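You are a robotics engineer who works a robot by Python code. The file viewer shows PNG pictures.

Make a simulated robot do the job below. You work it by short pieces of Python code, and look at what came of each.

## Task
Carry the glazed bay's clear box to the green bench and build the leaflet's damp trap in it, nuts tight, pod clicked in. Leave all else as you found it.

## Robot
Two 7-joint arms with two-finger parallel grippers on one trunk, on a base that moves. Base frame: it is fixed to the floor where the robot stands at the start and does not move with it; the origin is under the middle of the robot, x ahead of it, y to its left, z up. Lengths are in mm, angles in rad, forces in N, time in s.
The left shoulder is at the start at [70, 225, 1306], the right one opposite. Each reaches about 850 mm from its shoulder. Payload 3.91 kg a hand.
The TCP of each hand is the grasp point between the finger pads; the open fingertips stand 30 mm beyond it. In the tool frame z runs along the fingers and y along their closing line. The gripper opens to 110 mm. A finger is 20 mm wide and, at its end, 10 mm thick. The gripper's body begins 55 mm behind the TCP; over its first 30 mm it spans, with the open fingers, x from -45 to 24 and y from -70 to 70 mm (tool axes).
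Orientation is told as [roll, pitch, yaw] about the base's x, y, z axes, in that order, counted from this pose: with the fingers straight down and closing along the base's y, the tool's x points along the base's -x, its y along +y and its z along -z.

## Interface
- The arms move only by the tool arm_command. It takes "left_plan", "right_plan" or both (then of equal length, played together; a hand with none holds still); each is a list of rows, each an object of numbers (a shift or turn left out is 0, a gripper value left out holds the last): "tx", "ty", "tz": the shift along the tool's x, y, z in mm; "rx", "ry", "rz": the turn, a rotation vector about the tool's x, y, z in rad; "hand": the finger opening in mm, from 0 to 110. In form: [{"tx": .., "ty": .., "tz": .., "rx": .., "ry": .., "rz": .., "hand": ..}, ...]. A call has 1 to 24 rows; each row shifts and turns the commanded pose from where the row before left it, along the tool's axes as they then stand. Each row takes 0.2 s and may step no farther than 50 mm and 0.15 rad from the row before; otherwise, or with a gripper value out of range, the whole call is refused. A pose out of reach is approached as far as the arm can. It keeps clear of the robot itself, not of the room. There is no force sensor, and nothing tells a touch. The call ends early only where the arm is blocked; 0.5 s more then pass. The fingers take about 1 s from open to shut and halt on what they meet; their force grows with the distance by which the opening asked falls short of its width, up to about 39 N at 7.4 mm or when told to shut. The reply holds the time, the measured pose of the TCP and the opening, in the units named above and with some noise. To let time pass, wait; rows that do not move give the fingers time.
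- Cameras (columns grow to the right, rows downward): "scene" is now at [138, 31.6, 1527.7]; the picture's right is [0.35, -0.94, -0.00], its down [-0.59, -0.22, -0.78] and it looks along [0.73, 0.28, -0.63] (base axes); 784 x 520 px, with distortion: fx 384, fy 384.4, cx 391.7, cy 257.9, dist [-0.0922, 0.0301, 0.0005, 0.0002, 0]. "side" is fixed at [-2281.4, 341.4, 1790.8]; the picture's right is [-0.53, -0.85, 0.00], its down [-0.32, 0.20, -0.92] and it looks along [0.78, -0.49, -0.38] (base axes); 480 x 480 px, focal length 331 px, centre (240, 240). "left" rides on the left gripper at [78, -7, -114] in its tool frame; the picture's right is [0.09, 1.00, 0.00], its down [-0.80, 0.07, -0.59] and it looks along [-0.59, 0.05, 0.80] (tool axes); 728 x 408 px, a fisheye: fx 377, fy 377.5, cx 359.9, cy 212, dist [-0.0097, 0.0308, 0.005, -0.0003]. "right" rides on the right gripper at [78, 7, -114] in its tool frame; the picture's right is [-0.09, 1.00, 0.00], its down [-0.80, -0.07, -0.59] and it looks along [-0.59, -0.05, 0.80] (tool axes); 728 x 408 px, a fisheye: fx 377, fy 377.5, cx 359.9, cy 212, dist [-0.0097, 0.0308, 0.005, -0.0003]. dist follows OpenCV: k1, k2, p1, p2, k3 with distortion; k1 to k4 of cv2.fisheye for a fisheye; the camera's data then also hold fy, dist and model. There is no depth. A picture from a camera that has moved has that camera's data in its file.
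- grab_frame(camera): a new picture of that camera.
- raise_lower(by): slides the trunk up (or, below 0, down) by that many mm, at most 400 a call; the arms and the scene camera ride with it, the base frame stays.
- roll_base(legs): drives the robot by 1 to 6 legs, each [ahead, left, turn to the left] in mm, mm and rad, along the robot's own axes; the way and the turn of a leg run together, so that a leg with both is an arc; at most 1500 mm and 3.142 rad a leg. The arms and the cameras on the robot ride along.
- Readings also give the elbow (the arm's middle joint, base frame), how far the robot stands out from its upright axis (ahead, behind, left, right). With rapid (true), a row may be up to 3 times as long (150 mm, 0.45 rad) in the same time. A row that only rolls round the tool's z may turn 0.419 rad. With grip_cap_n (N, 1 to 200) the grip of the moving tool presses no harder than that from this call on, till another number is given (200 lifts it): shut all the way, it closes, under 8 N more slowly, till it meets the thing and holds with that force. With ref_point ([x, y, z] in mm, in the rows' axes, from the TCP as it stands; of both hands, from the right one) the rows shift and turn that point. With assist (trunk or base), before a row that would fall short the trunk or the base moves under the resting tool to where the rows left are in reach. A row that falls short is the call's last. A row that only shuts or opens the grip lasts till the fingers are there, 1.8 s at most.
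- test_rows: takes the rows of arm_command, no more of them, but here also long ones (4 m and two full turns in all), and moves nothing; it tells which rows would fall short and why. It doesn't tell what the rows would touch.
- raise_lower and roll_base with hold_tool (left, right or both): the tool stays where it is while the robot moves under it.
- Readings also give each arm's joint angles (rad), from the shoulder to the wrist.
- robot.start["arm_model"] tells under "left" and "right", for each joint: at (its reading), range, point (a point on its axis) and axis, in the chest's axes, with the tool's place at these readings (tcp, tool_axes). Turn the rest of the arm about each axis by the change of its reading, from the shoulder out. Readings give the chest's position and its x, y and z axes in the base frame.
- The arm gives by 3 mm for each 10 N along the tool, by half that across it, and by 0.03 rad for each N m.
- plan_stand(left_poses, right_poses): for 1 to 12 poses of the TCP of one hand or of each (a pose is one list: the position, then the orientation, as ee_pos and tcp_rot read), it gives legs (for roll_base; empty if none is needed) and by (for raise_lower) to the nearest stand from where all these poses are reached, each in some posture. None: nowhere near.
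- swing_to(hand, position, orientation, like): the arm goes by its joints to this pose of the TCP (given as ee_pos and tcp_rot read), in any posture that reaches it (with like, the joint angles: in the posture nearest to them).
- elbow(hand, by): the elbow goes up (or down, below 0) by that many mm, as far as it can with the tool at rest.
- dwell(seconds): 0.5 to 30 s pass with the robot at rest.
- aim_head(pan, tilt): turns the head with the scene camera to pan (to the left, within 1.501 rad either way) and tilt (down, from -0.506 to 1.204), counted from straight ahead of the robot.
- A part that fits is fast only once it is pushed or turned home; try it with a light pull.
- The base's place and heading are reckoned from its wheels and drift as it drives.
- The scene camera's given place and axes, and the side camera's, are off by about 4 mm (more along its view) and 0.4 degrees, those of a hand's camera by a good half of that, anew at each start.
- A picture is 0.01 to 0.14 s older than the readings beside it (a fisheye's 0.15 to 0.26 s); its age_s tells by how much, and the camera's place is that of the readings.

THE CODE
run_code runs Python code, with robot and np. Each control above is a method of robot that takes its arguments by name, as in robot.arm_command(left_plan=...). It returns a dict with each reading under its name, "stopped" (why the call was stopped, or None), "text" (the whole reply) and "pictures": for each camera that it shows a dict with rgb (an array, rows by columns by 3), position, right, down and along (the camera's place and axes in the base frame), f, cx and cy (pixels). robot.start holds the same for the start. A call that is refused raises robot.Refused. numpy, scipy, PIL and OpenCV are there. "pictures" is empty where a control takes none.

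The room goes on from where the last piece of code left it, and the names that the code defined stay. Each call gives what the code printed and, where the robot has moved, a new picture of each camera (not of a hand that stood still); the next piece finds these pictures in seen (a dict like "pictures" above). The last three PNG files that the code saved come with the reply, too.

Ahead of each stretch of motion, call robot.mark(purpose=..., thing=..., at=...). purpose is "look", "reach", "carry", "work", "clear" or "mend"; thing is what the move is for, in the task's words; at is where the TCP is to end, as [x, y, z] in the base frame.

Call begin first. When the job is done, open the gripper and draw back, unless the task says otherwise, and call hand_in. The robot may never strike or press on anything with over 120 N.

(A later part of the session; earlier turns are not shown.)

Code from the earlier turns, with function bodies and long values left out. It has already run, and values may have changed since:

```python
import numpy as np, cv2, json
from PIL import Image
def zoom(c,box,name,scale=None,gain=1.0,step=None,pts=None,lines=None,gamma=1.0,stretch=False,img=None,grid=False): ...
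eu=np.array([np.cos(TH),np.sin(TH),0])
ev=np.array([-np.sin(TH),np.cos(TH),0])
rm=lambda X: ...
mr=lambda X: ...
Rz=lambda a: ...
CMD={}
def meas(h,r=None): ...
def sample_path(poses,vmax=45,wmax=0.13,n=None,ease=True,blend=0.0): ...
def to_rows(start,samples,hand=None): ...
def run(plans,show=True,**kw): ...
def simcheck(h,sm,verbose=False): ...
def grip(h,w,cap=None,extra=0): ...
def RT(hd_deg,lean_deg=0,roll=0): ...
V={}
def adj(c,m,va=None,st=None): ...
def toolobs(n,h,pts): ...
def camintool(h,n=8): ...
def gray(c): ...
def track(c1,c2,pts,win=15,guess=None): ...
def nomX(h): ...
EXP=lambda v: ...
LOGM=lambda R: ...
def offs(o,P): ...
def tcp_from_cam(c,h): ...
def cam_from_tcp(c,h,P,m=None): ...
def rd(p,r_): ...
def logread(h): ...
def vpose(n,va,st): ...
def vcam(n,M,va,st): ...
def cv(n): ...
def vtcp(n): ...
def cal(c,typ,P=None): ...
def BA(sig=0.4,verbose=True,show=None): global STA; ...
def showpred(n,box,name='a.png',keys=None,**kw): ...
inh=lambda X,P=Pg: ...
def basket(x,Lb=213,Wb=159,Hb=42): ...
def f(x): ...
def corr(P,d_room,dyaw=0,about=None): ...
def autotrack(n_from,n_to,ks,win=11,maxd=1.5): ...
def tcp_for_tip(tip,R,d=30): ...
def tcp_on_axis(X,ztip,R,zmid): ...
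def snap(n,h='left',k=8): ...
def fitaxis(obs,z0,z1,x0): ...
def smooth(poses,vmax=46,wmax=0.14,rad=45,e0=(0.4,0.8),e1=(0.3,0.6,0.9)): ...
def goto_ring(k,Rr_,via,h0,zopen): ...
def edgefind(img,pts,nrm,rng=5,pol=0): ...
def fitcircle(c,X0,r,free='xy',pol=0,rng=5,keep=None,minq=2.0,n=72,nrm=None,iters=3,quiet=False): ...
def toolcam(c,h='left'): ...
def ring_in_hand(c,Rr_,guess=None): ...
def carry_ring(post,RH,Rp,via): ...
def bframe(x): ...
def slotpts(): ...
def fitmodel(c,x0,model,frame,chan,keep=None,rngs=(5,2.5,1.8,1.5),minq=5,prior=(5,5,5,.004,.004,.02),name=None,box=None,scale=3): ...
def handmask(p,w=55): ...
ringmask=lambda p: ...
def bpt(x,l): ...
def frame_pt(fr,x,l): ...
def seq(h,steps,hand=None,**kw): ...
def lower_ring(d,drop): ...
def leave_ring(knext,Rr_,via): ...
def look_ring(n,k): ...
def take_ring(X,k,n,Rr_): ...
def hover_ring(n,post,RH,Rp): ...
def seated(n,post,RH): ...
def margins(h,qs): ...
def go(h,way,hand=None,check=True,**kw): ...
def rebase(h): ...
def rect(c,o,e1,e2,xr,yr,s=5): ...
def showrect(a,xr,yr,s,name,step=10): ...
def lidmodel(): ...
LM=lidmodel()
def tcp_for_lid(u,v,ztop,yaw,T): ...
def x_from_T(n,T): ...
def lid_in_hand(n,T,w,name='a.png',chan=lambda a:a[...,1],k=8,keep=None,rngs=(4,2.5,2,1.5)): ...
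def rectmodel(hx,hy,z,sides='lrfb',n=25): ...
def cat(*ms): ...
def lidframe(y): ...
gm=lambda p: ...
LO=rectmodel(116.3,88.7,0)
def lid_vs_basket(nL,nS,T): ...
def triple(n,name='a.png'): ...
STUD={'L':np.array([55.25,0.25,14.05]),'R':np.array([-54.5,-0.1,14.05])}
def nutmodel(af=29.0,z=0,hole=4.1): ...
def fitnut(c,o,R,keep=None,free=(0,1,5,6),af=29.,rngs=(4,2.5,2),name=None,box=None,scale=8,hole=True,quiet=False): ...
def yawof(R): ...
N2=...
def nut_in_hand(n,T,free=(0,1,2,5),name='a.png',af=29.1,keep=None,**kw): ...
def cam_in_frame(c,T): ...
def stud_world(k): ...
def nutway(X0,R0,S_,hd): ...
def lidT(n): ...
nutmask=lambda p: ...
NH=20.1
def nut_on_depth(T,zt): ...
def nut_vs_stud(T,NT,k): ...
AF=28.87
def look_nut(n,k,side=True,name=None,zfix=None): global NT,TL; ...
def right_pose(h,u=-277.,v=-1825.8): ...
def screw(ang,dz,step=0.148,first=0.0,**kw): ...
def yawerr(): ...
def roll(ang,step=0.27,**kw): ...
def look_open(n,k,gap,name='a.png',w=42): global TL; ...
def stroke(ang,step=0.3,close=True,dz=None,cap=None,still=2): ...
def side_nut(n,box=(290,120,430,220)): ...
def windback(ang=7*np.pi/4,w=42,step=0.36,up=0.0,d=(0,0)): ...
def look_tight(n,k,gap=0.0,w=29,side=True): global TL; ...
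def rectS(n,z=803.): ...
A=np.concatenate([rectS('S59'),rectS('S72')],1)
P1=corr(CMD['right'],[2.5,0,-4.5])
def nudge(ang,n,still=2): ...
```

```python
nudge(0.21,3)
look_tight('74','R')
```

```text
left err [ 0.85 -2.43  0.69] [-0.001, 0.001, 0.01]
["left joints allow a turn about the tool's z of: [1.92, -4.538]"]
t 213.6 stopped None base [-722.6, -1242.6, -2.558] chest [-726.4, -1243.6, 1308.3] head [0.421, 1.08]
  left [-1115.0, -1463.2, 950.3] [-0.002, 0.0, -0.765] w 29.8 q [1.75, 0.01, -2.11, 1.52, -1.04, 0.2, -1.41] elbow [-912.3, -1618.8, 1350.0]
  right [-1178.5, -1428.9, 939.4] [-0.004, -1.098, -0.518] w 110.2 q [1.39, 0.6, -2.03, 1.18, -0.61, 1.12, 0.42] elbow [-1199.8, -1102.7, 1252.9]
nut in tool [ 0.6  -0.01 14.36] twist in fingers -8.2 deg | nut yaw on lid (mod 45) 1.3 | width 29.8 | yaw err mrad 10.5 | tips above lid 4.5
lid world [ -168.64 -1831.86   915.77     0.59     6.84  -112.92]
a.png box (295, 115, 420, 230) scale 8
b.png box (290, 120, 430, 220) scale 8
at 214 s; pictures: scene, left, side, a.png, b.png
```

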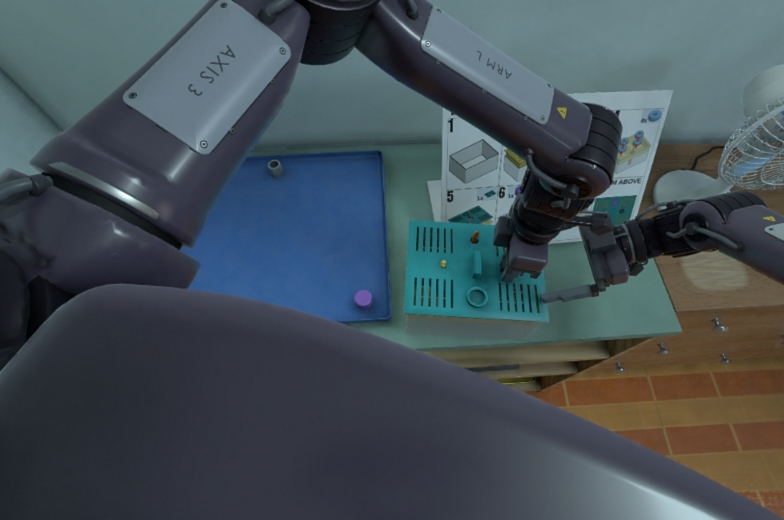

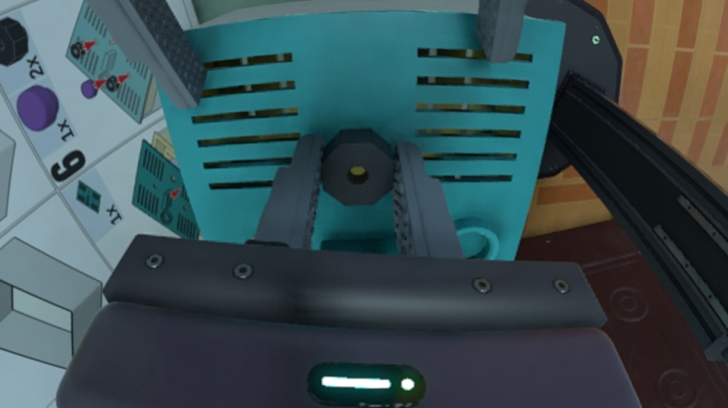

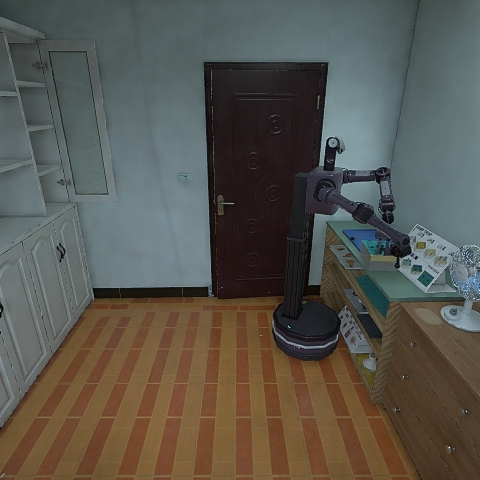

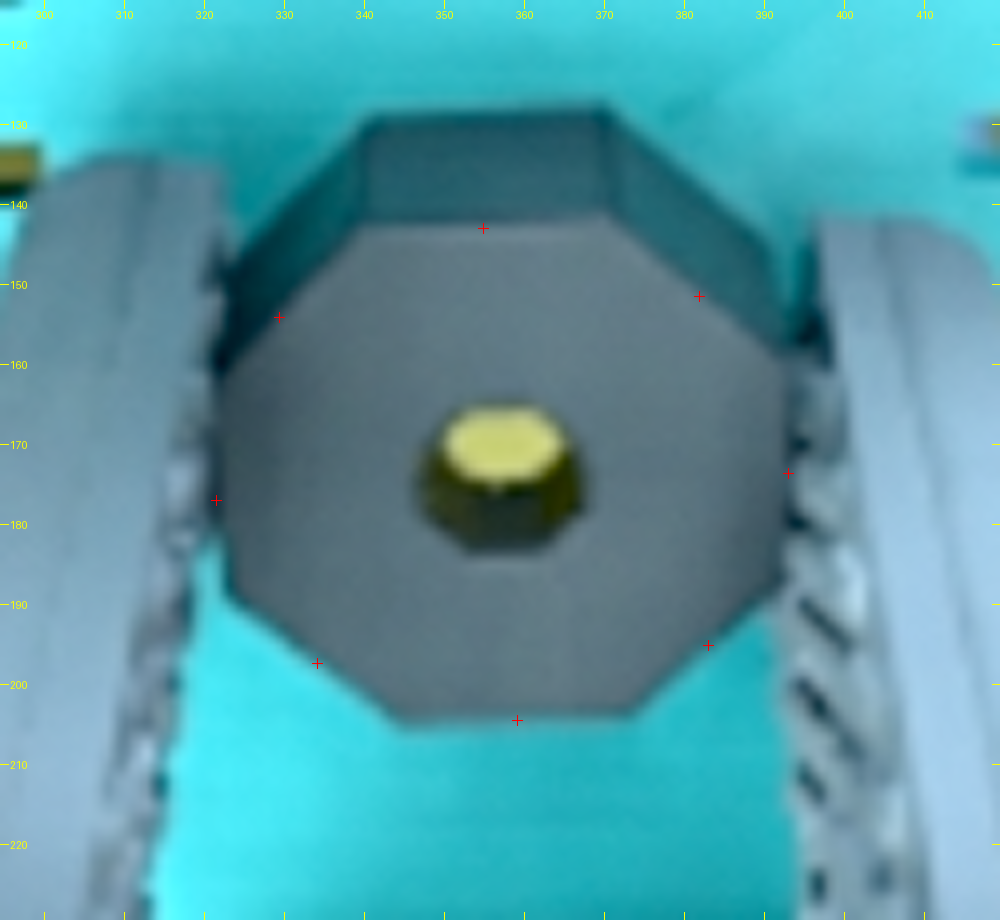

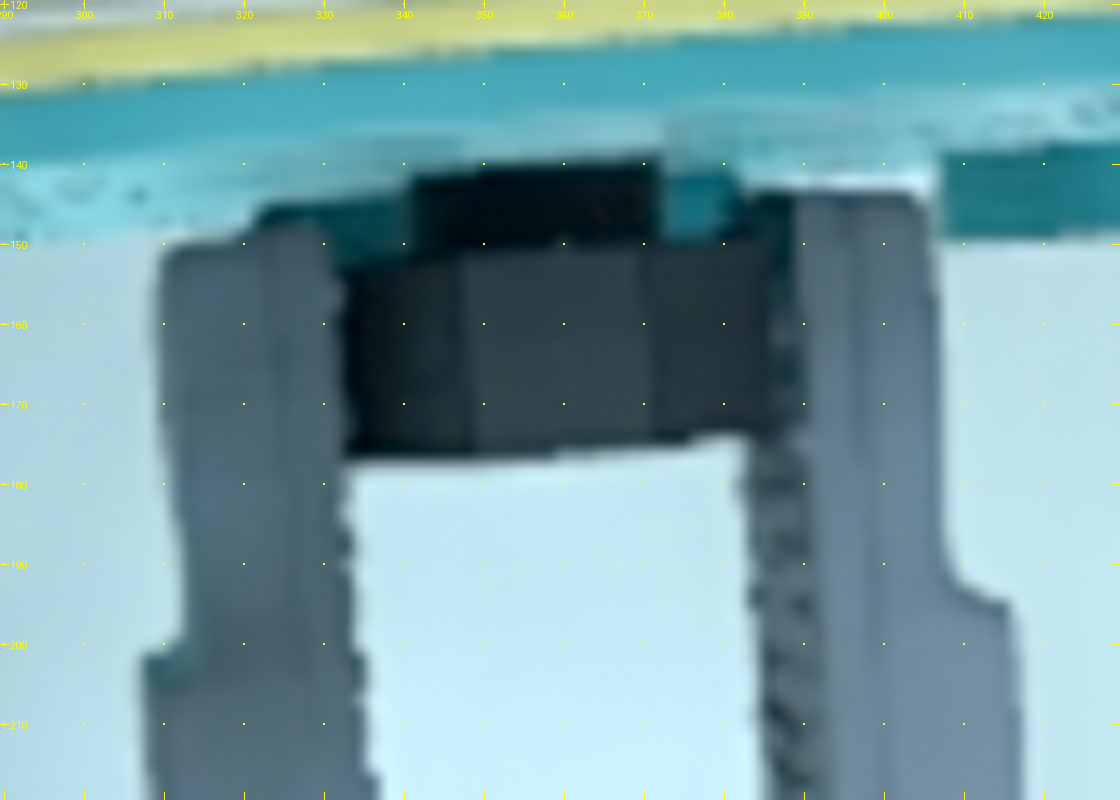

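```python
P0=CMD['left']
r=run({'left':([{'hand':0.0}]+[{'rz':0.05}]*3+[{'tx':0.0}]*2,[(P0[0],P0[1]@Rz(0.15))])},grip_cap_n=200)
look_tight('75','R')
```

```text
left err [ 0.65 -2.53  0.69] [-0.0, -0.001, 0.012]
["left joints allow a turn about the tool's z of: [1.745, -4.712]"]
t 214.9 stopped None base [-722.7, -1242.5, -2.558] chest [-726.4, -1242.9, 1308.3] head [0.421, 1.08]
  left [-1115.2, -1463.3, 950.3] [0.001, -0.001, -0.913] w 30.6 q [1.77, 0.0, -2.13, 1.52, -1.02, 0.22, -1.54] elbow [-908.7, -1616.0, 1356.5]
  right [-1178.6, -1428.6, 939.4] [-0.006, -1.099, -0.521] w 110.2 q [1.39, 0.59, -2.03, 1.18, -0.61, 1.12, 0.43] elbow [-1199.8, -1102.7, 1252.9]
nut in tool [ 0.59 -0.   14.46] twist in fingers -13.7 deg | nut yaw on lid (mod 45) 43.2 | width 30.6 | yaw err mrad 12.5 | tips above lid 4.6
lid world [ -169.05 -1831.88   916.54     0.26     6.26  -111.02]
a.png box (295, 115, 420, 230) scale 8
b.png box (290, 120, 430, 220) scale 8
at 215 s; pictures: scene, left, side, a.png, b.png
```

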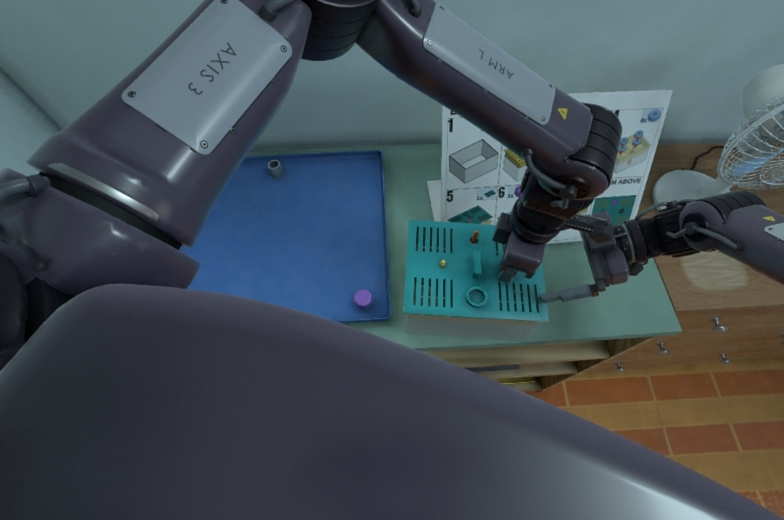

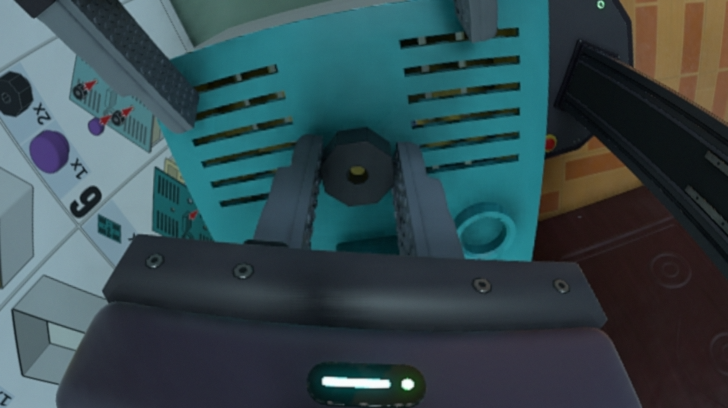

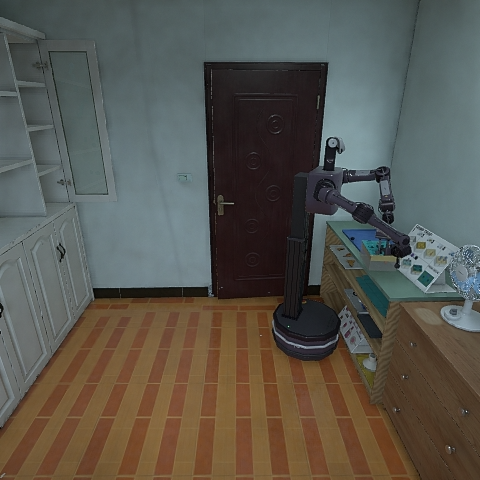

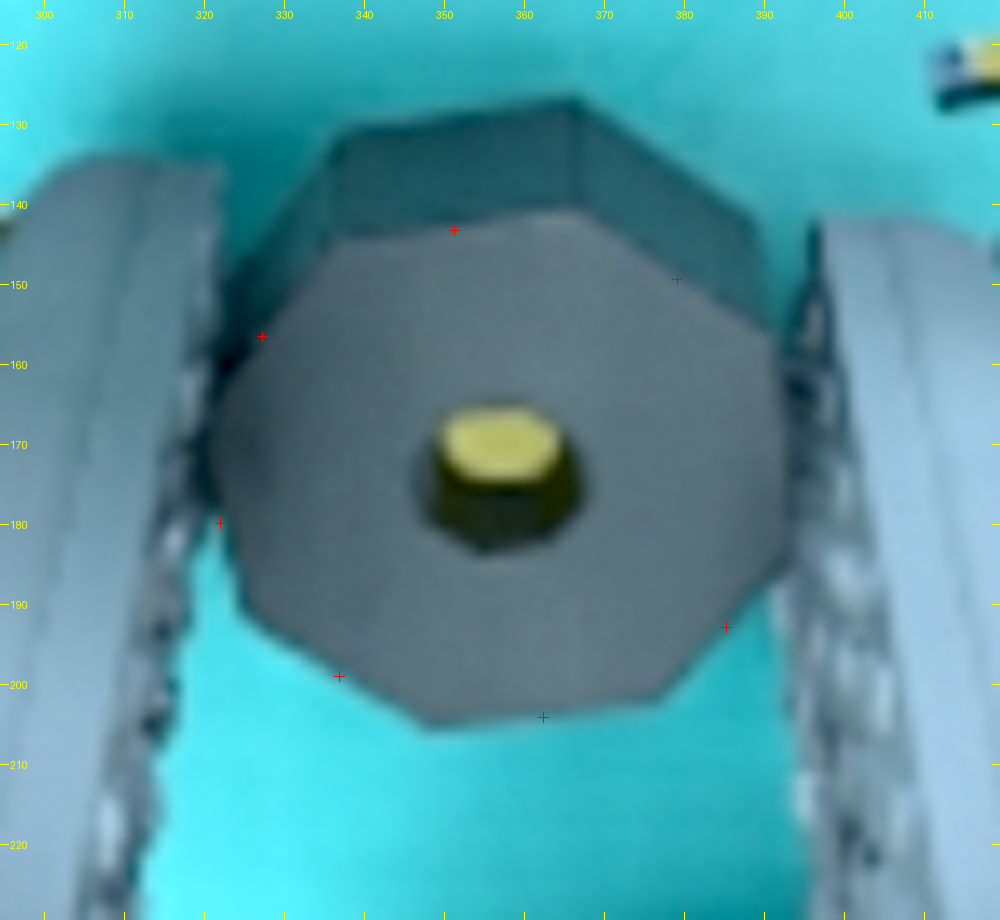

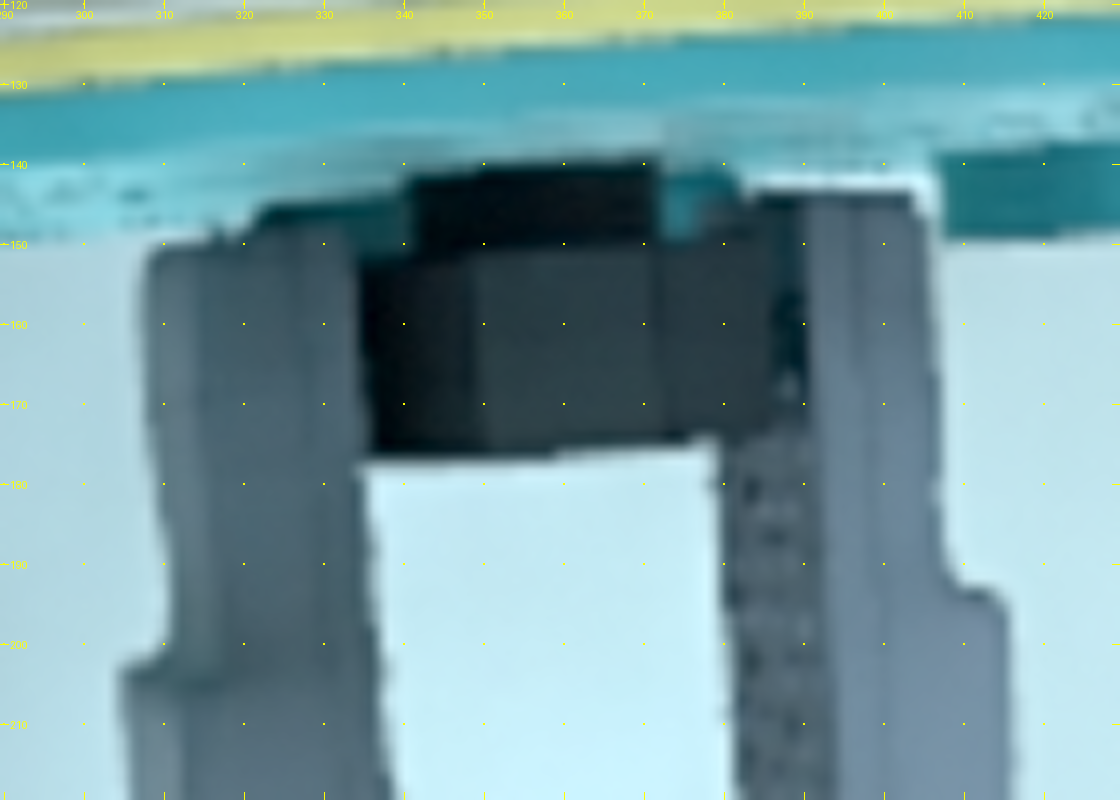

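```python
P0=CMD['left'];X0=rm(P0[0])
robot.mark(purpose="clear",thing="black nut",at=mr([X0[0],X0[1],1000.]).tolist())
grip('left',44)
def heading(R): return np.degrees(np.arctan2(-rm(R[:,0])[1],-rm(R[:,0])[0]))
h0=heading(P0[1])-360;print(h0)
X=rm(N2[0]);Rn=RT(-270.1)
way=[(mr([X0[0],X0[1],1002.]),RT(h0+5)),(mr([30,-1890,990.]),RT(h0+62)),(mr([X[0]-5,X[1]-14,915.]),RT(-272)),(mr([X[0],X[1],870.]),Rn)]
sm=smooth([P0]+way);qs=simcheck('left',sm);print(margins('left',qs),len(sm));print(robot.test_rows(left_plan=to_rows(P0,sm))['text'])
for p,R in sm: print(rm(p).round(),round(heading(R)))
```

```text
left width 44.6 stopped None [-1114.2, -1464.7, 950.3] [0.002, -0.003, -0.932]
-382.6590314449176
left sim end [1.83, 1.79, -2.55, 2.2, -0.98, -0.44, -0.82] miss 0.0 clear (34, 'bench', 26) elbow [ -453.63 -1685.88  1279.4 ]
[1.05 0.41 0.02 0.23 0.26 1.56 1.47] 18
every row is in reach
[ -224. -1824.   967.] -21
[ -212. -1828.   996.] -17
[ -187. -1834.  1000.] -9
[ -153. -1843.   999.] -2
[ -119. -1852.   997.] 6
[  -85. -1860.   995.] 14
[  -50. -1869.   994.] 21
[  -16. -1878.   992.] 29
[   18. -1883.   989.] 37
[   51. -1881.   982.] 44
[   83. -1870.   970.] 52
[  115. -1858.   959.] 60
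[  148. -1846.   947.] 67
[  180. -1834.   935.] 75
[  210. -1823.   923.] 83
[  231. -1813.   906.] 88
[  237. -1804.   883.] 89
[  239. -1800.   870.] 90
at 216 s; pictures: scene, left, side
```

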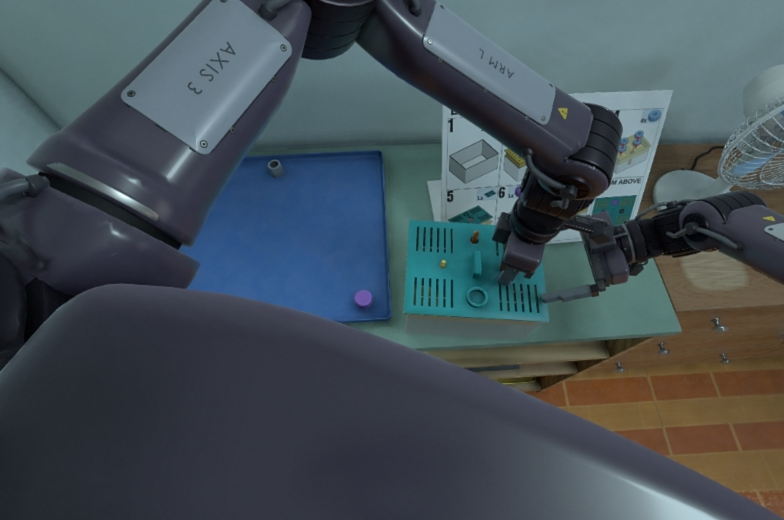

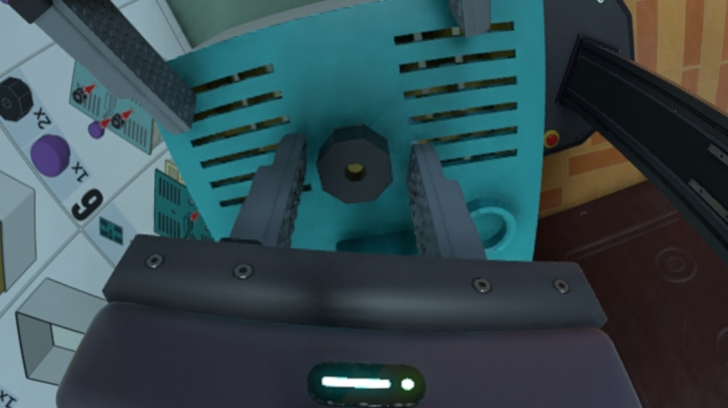

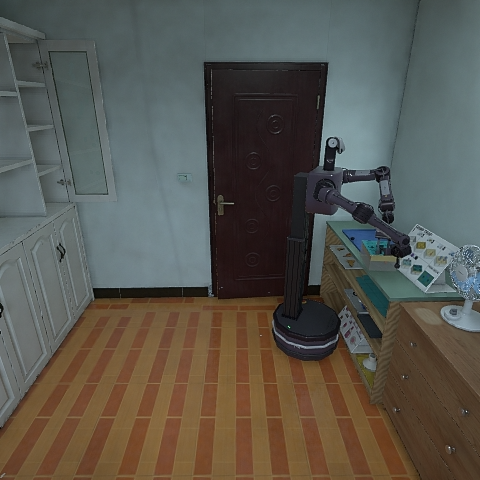

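```python
def go(h,way,hand=None,check=True,still=2,other=None,cap=None,**kw):
    P0=CMD[h];sm=smooth([P0]+way,**kw)
    hv=hand(sm) if callable(hand) else hand
    rows=to_rows(P0,sm,hv)
    if check:
        qs=simcheck(h,sm);print('margins',margins(h,qs))
        if len(rows)<=24:
            t=robot.test_rows(**{h+'_plan':rows})['text']
            if 'every row' not in t: raise RuntimeError(t)
    pl={h:(rows+[{'tx':0.0}]*still,sm)};pl.update(other or {})
    r=run(pl,**({} if cap is None else {'grip_cap_n':cap}))
    if np.linalg.norm(meas(h)[0]-CMD[h][0])>12: raise RuntimeError('fell short: '+r['text'][-400:])
    logread(h);return r
def seq(h,steps,hand=None,still=2,**kw):
    P0=CMD[h];sm=[];Pp=P0
    for P_,n in steps: sm+=sample_path([Pp,P_],n=n,ease=False);Pp=P_
    return run({h:(to_rows(P0,sm,hand)+[{'tx':0.0}]*still,sm)},**kw)
Pr=corr(CMD['right'],[0,0,2.0])
robot.mark(purpose="reach",thing="black nut",at=mr([X[0],X[1],838.]).tolist())
go('left',way,hand=44,other={'right':(to_rows(CMD['right'],[Pr]),[Pr])})
snap('L76',k=8)
Pv=vtcp('L76');T0=(Pv[1].T@(N2[0]-Pv[0]),np.diag([1.,-1,-1]))
NT=nut_in_hand('L76',T0,af=AF,rngs=(8,4,2.5,2));print('by reading',T0[0],'room d',rm(Pv[1]@NT[0]))
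```

```text
left sim end [1.83, 1.79, -2.55, 2.2, -0.98, -0.44, -0.82] miss 0.0 clear (34, 'bench', 26) elbow [ -453.63 -1685.88  1279.4 ]
margins [1.05 0.41 0.02 0.23 0.26 1.56 1.47]
left err [-2.92 -4.92  2.  ] [-0.004, 0.0, -0.003]
right err [-0.12 -3.37  4.09] [-0.004, -0.004, 0.003]
["left joints allow a turn about the tool's z of: [2.269, -3.84]", "right joints allow a turn about the tool's z of: [3.142, -4.189]"]
t 220.5 stopped None base [-722.7, -1242.6, -2.558] chest [-724.1, -1243.1, 1309.5] head [0.421, 1.08]
  left [-707.1, -1678.7, 872.0] [-0.002, 0.004, 1.036] w 44.6 q [1.52, 1.73, -2.27, 2.21, -0.91, -0.42, -0.78] elbow [-464.1, -1698.5, 1298.6]
  right [-1177.9, -1429.4, 938.7] [-0.003, -1.088, -0.524] w 110.2 q [1.39, 0.59, -2.05, 1.18, -0.59, 1.12, 0.44] elbow [-1196.3, -1105.8, 1254.4]
nut fit d [-0.78 -1.65 -0.1 ] rot [ 0.    0.   -0.71] af 28.87 hole r 4.14 n 60 med 0.15
a.png box (306, 94, 416, 204) scale 8
nut top in tool [-5.61  2.38 49.06] yaw in tool 0.71 axis [0.0, 0.0, -1.0]
by reading [-4.83  0.73 48.96] room d [ -2.26   5.57 -49.07]
at 221 s; pictures: scene, left, side, a.png
```

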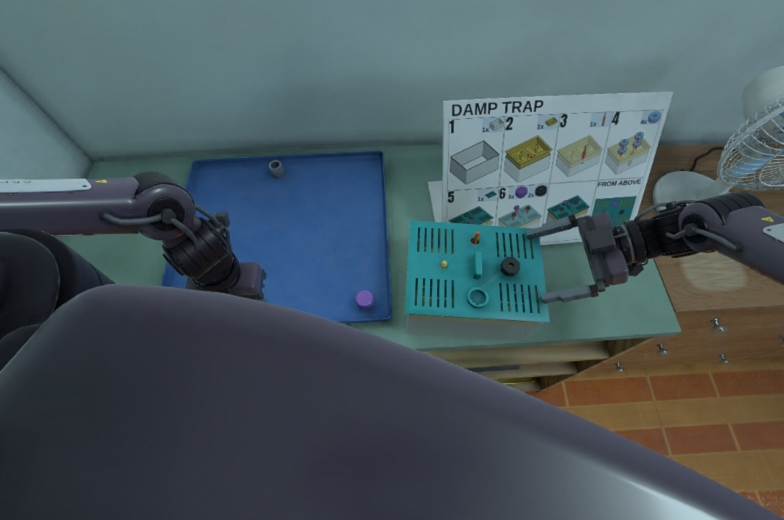

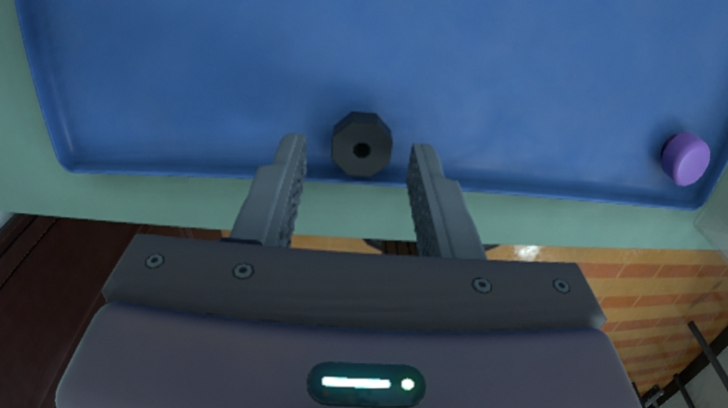

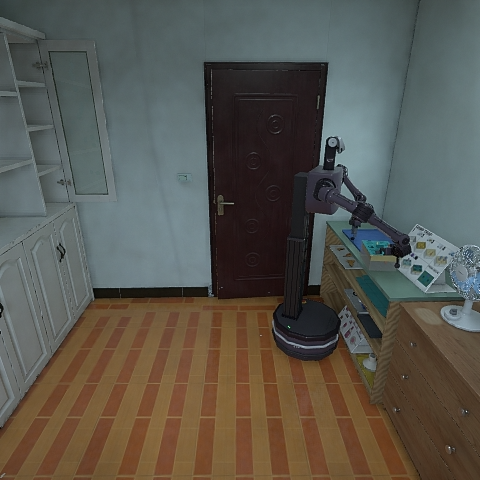

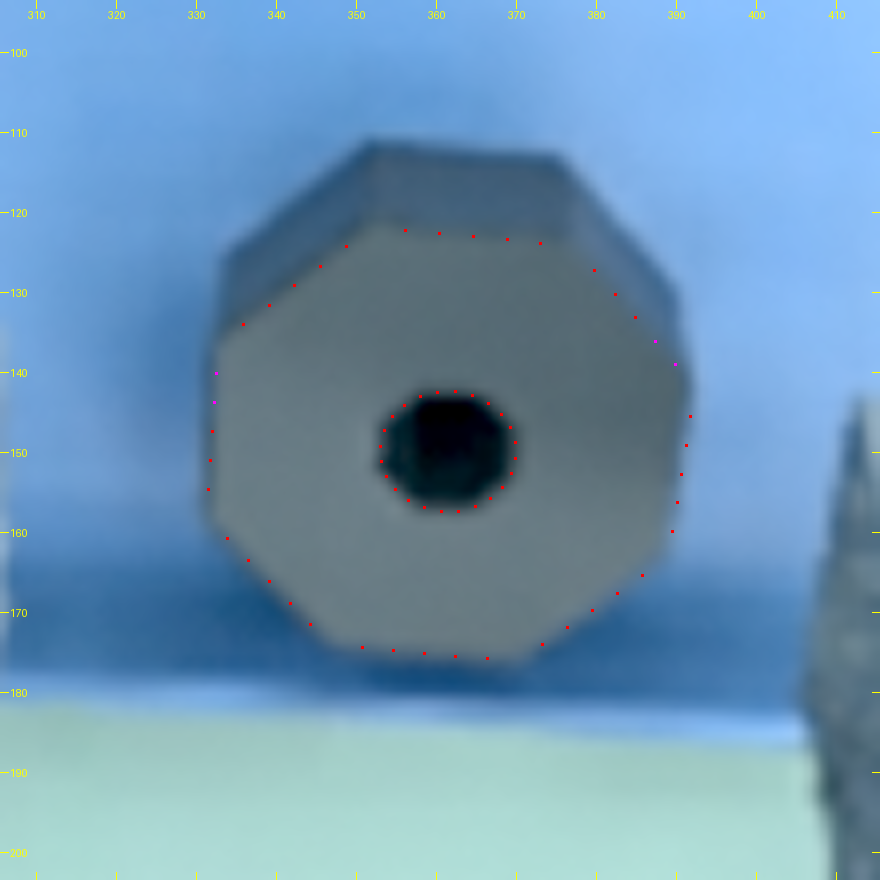

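```python
P0=CMD['left'];P1=corr(P0,[-2.1,5.2,-12]);P2=corr(P0,[-2.1,5.2,-34.3],dyaw=-0.005)
go('left',[P1,P2],hand=lambda sm:list(np.linspace(44,40,len(sm))))
snap('L77',k=8)
NT=nut_in_hand('L77',(np.array([0,0,15.]),np.diag([1.,-1,-1])),af=AF,rngs=(7,4,2.5,2));print(rm(vtcp('L77')[0]))
```

```text
left sim end [1.46, 1.6, -2.37, 2.12, -0.73, -0.43, -0.78] miss 0.0 clear (0, 'bench', 26) elbow [ -493.45 -1719.12  1294.61]
margins [1.46 0.87 0.19 0.32 0.58 1.58 2.22]
left err [-2.94 -3.87 -0.6 ] [-0.0, -0.002, 0.002]
["left joints allow a turn about the tool's z of: [2.094, -3.665]"]
t 222.2 stopped None base [-722.7, -1242.6, -2.558] chest [-724.1, -1243.1, 1309.5] head [0.421, 1.08]
  left [-706.3, -1672.1, 835.1] [-0.002, -0.001, 1.036] w 40.6 q [1.44, 1.6, -2.35, 2.13, -0.74, -0.43, -0.78] elbow [-492.3, -1720.8, 1297.1]
  right [-1177.8, -1429.3, 938.7] [-0.003, -1.088, -0.524] w 110.2 q [1.39, 0.59, -2.05, 1.18, -0.59, 1.12, 0.44] elbow [-1196.3, -1105.8, 1254.4]
nut fit d [0.4  3.11 2.65] rot [ 0.   0.  -1.9] af 28.87 hole r 4.05 n 62 med 0.27
a.png box (294, 122, 404, 232) scale 8
nut top in tool [ 0.4  -3.11 12.35] yaw in tool 1.9 axis [0.0, 0.0, -1.0]
[  235.43 -1799.83   836.32]
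at 222 s; pictures: scene, left, side, a.png
```

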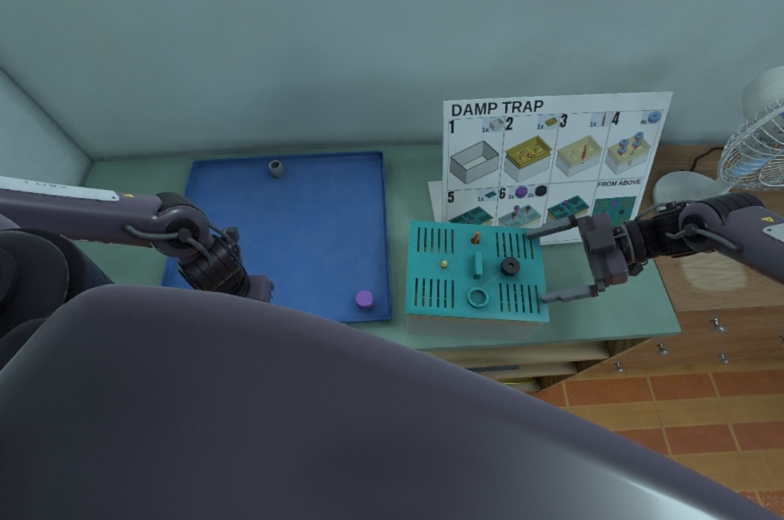

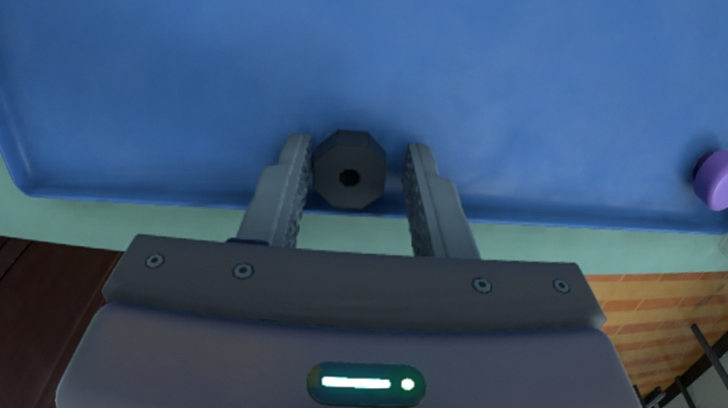

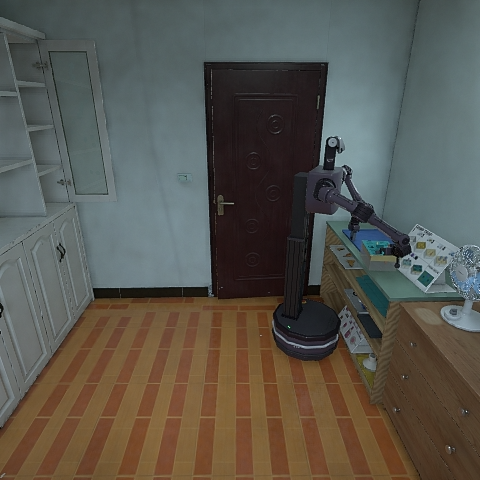

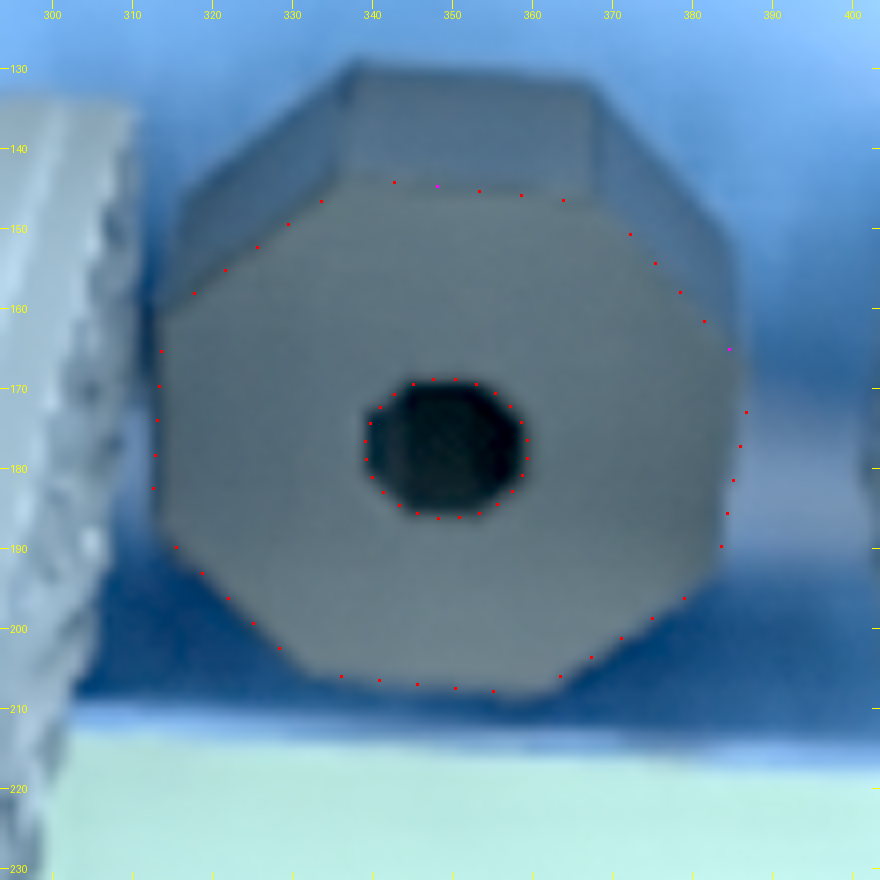

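```python
P0=CMD['left'];P1=(P0[0]+P0[1]@np.array([0.2,-2.2,-1.6]),P0[1])
rows=to_rows(P0,[P1],36)+[{'hand':0.0},{'tx':0.0}]
r=run({'left':(rows,[P1])},grip_cap_n=30)
snap('L78',k=8);cs=snap('S78','scene',k=8)
NT=nut_in_hand('L78',(np.array([0,0,14.]),np.diag([1.,-1,-1])),af=AF,keep=lambda p:np.abs(p[:,0]-356)<31,rngs=(6,4,2.5,2))
LW=np.array([-168.9,-1831.7,916.,0,0,-0.109])
yl=fitmodel(cv('S78'),LW,cat(LM,(LO[0],LO[1],-LO[2])),lidframe,lambda a:a[...,1]-a[...,0],rngs=(3,2,1.5,1.2),prior=(5,5,.3,.002,.002,.02))
S_=rm(stud_world('L'));print(S_)
P0=CMD['left'];X0=rm(P0[0])
def nutway2(X0,h0,S_,hd):
    return [(mr([X0[0],X0[1]-6,895.]),RT(h0+(hd-h0)*.05)),(mr([60,-1890,985.]),RT(h0+(hd-h0)*.52)),(mr([S_[0]+14,S_[1]-4,995.]),RT(hd-5)),(mr([S_[0],S_[1],S_[2]+7+NT[0][2]+NH]),RT(hd))]
for hd in(-130,-135):
    way=nutway2(X0,-270.4,S_,hd);sm=smooth([P0]+way);qs=simcheck('left',sm);print(hd,margins('left',qs),len(sm))
    print(robot.test_rows(left_plan=to_rows(P0,sm))['text'])
```

```text
left err [-2.62 -2.98  2.2 ] [0.004, -0.003, -0.007]
["left joints allow a turn about the tool's z of: [2.094, -3.665]"]
t 223.5 stopped None base [-722.7, -1242.6, -2.558] chest [-724.1, -1243.1, 1309.5] head [0.421, 1.08]
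  left [-704.2, -1672.5, 839.5] [0.0, -0.005, 1.027] w 29.0 q [1.44, 1.62, -2.34, 2.13, -0.75, -0.42, -0.8] elbow [-489.6, -1715.8, 1294.5]
  right [-1177.9, -1429.3, 938.7] [-0.003, -1.088, -0.524] w 110.2 q [1.39, 0.59, -2.05, 1.18, -0.59, 1.12, 0.44] elbow [-1196.3, -1105.8, 1254.4]
nut fit d [ 0.42 -0.25 -0.83] rot [0.   0.   1.16] af 28.87 hole r 4.14 n 51 med 0.19
a.png box (302, 119, 412, 229) scale 8
nut top in tool [ 0.42  0.25 14.83] yaw in tool -1.16 axis [0.0, 0.0, -1.0]
model [ -169.07 -1832.     915.88] [   1.47   -3.86 -103.51] n 496 med res px 0.28 sd [0.09 0.16 0.28]
[ -113.95 -1837.46   930.05]
left sim end [1.55, 0.46, -1.79, 1.83, -1.35, -0.07, 2.69] miss 0.0 clear (20, 'bench', 26) elbow [ -821.58 -1715.36  1300.3 ]
-130 [1.27 0.84 0.26 0.24 0.09 1.58 0.31] 20
every row is in reach
left sim end [1.55, 0.46, -1.8, 1.83, -1.35, -0.07, 2.6] miss 0.0 clear (19, 'bench', 26) elbow [ -821.7  -1715.3   1300.87]
-135 [1.27 0.84 0.26 0.24 0.09 1.58 0.4 ] 20
every row is in reach
at 224 s; pictures: scene, left, side, a.png
```

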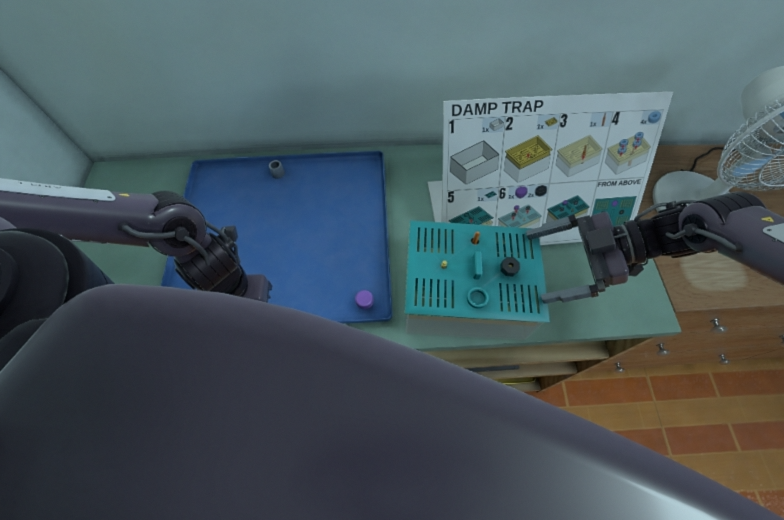

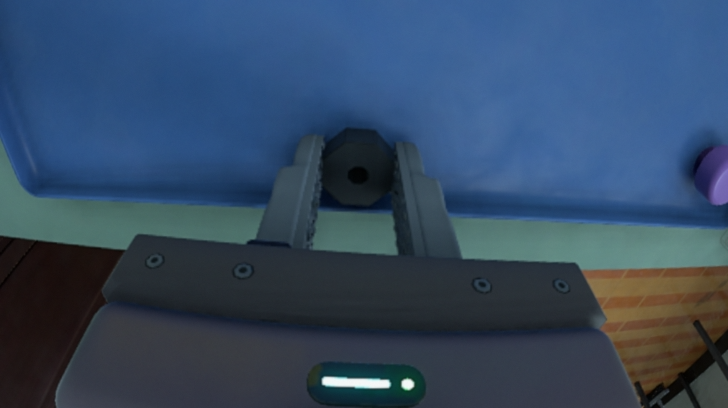

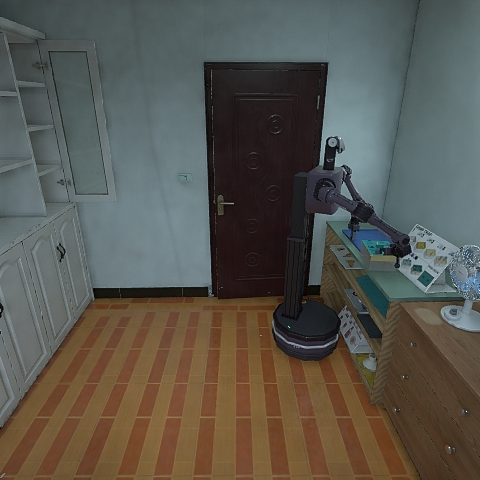

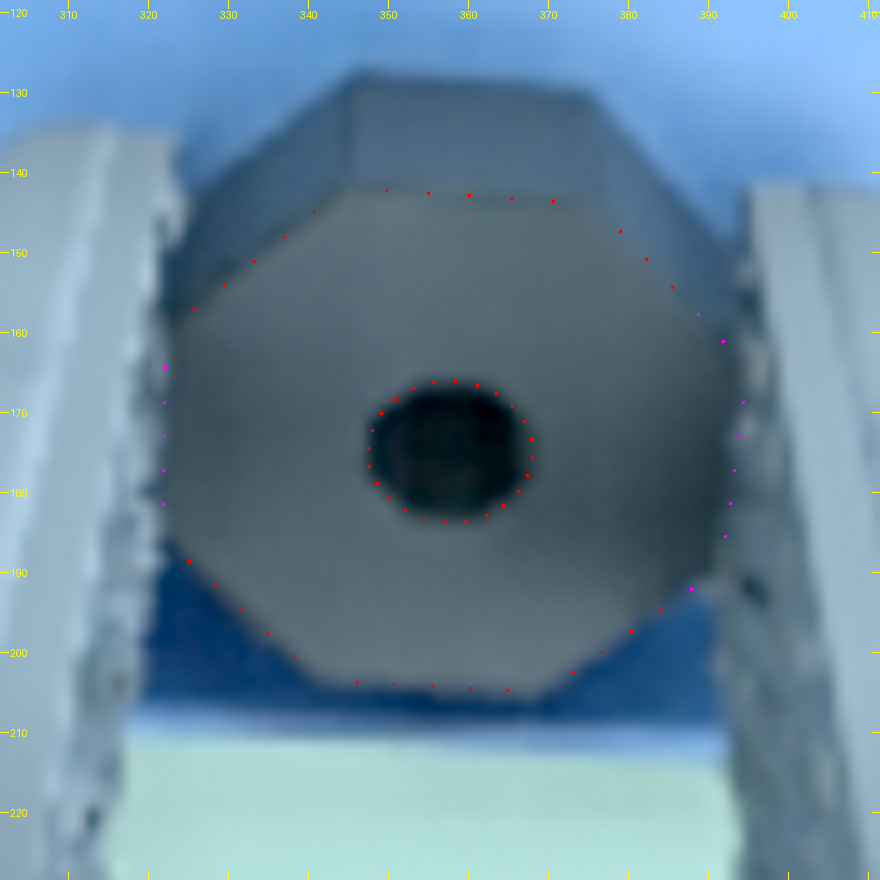

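```python
way=nutway2(X0,-270.4,S_,-131)
robot.mark(purpose="carry",thing="black nut",at=mr([S_[0],S_[1],S_[2]+27]).tolist())
go('left',way)
d=look_nut('79','L',side=False,name='a.png',zfix=15.0)
def stud_in_lid(n,T,k):
    ct=toolcam(V[n][0]);Rr=T[1]@Rz(np.pi).T
    s_,r_=fitcircle(ct,T[0]+Rr@STUD[k],3.0,'xyr',pol=-1,rng=2.5,nrm=Rr[:,2],quiet=True);print(n,k,'stud top in lid',Rr.T@(s_-T[0]),r_)
import io,contextlib
for n in('L70','L71'):
    LWs=LW.copy();LW=np.array([-169.3,-1824.,916.,0,0,0.])
    with contextlib.redirect_stdout(io.StringIO()):
        T=lid_in_hand(n,lidT(n),29,chan=lambda a:a[...,1]-a[...,0],k=0,keep=nutmask,rngs=(7,4,2.5),name=None);T=lid_in_hand(n,T,29,k=0,keep=nutmask,rngs=(2.5,2,1.5),name=None)
    LW=LWs
    if n=='L71': stud_in_lid(n,T,'L')
zoom(V['L79'][0],(315,100,400,185),'b.png',stretch=True,scale=10,grid=True)
```

```text
left sim end [1.55, 0.46, -1.8, 1.83, -1.35, -0.07, 2.67] miss 0.0 clear (19, 'bench', 26) elbow [ -821.6  -1715.34  1300.41]
margins [1.27 0.84 0.26 0.24 0.09 1.58 0.33]
left err [-0.58 -0.63  0.72] [0.0, 0.0, -0.004]
["left joints allow a turn about the tool's z of: [5.934, -0.349]"]
t 228.7 stopped None base [-722.7, -1242.6, -2.558] chest [-724.9, -1242.6, 1311.5] head [0.421, 1.08]
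  left [-1027.8, -1528.4, 972.7] [0.0, 0.0, -2.82] w 29.0 q [1.66, 0.45, -1.92, 1.87, -1.25, -0.02, 2.72] elbow [-826.6, -1715.8, 1328.7]
  right [-1178.1, -1427.9, 938.8] [-0.004, -1.088, -0.524] w 110.2 q [1.39, 0.59, -2.05, 1.18, -0.59, 1.11, 0.44] elbow [-1198.1, -1103.0, 1258.6]
nut top in tool [ 1.51 -0.06 13.04] yaw in tool -2.63 axis [0.0, 0.0, -1.0]
  nut px [357.23 175.03]
model [0.52 0.99 0.25] [ 1.76 -2.72 -4.38] n 196 med res px 0.27 sd [0.07 0.05 0.11]
lid in tool [-30.25 -45.54  57.47] axes [[-0.5764, -0.8172, 0.0006], [-0.8172, 0.5764, 0.0021], [-0.0021, 0.0007, -1.0]]
model [-0.07  0.04 -0.04] [-1.   -0.74 -0.28] n 190 med res px 0.29 sd [0.07 0.05 0.12]
a.png box (0, 0, 728, 270) scale 2
lid in tool [-30.32 -45.5   57.42] axes [[-0.5766, -0.817, 0.0013], [-0.817, 0.5766, 0.0011], [-0.0017, -0.0004, -1.0]]
nut bottom rel stud tip (lid axes) [-0.41 -1.46  8.36] tool axis in lid [-0.0017, -0.0004, 1.0]
lid world [ -167.83 -1832.04   915.79    -0.56     3.51  -104.34] TCP above lid 57.51 cmd z 971.98
L71 L stud top in lid [55.06 -0.33 14.05] 3.0236329211801447
b.png box (315, 100, 400, 185) scale 10
at 229 s; pictures: scene, left, side, a.png, b.png
```

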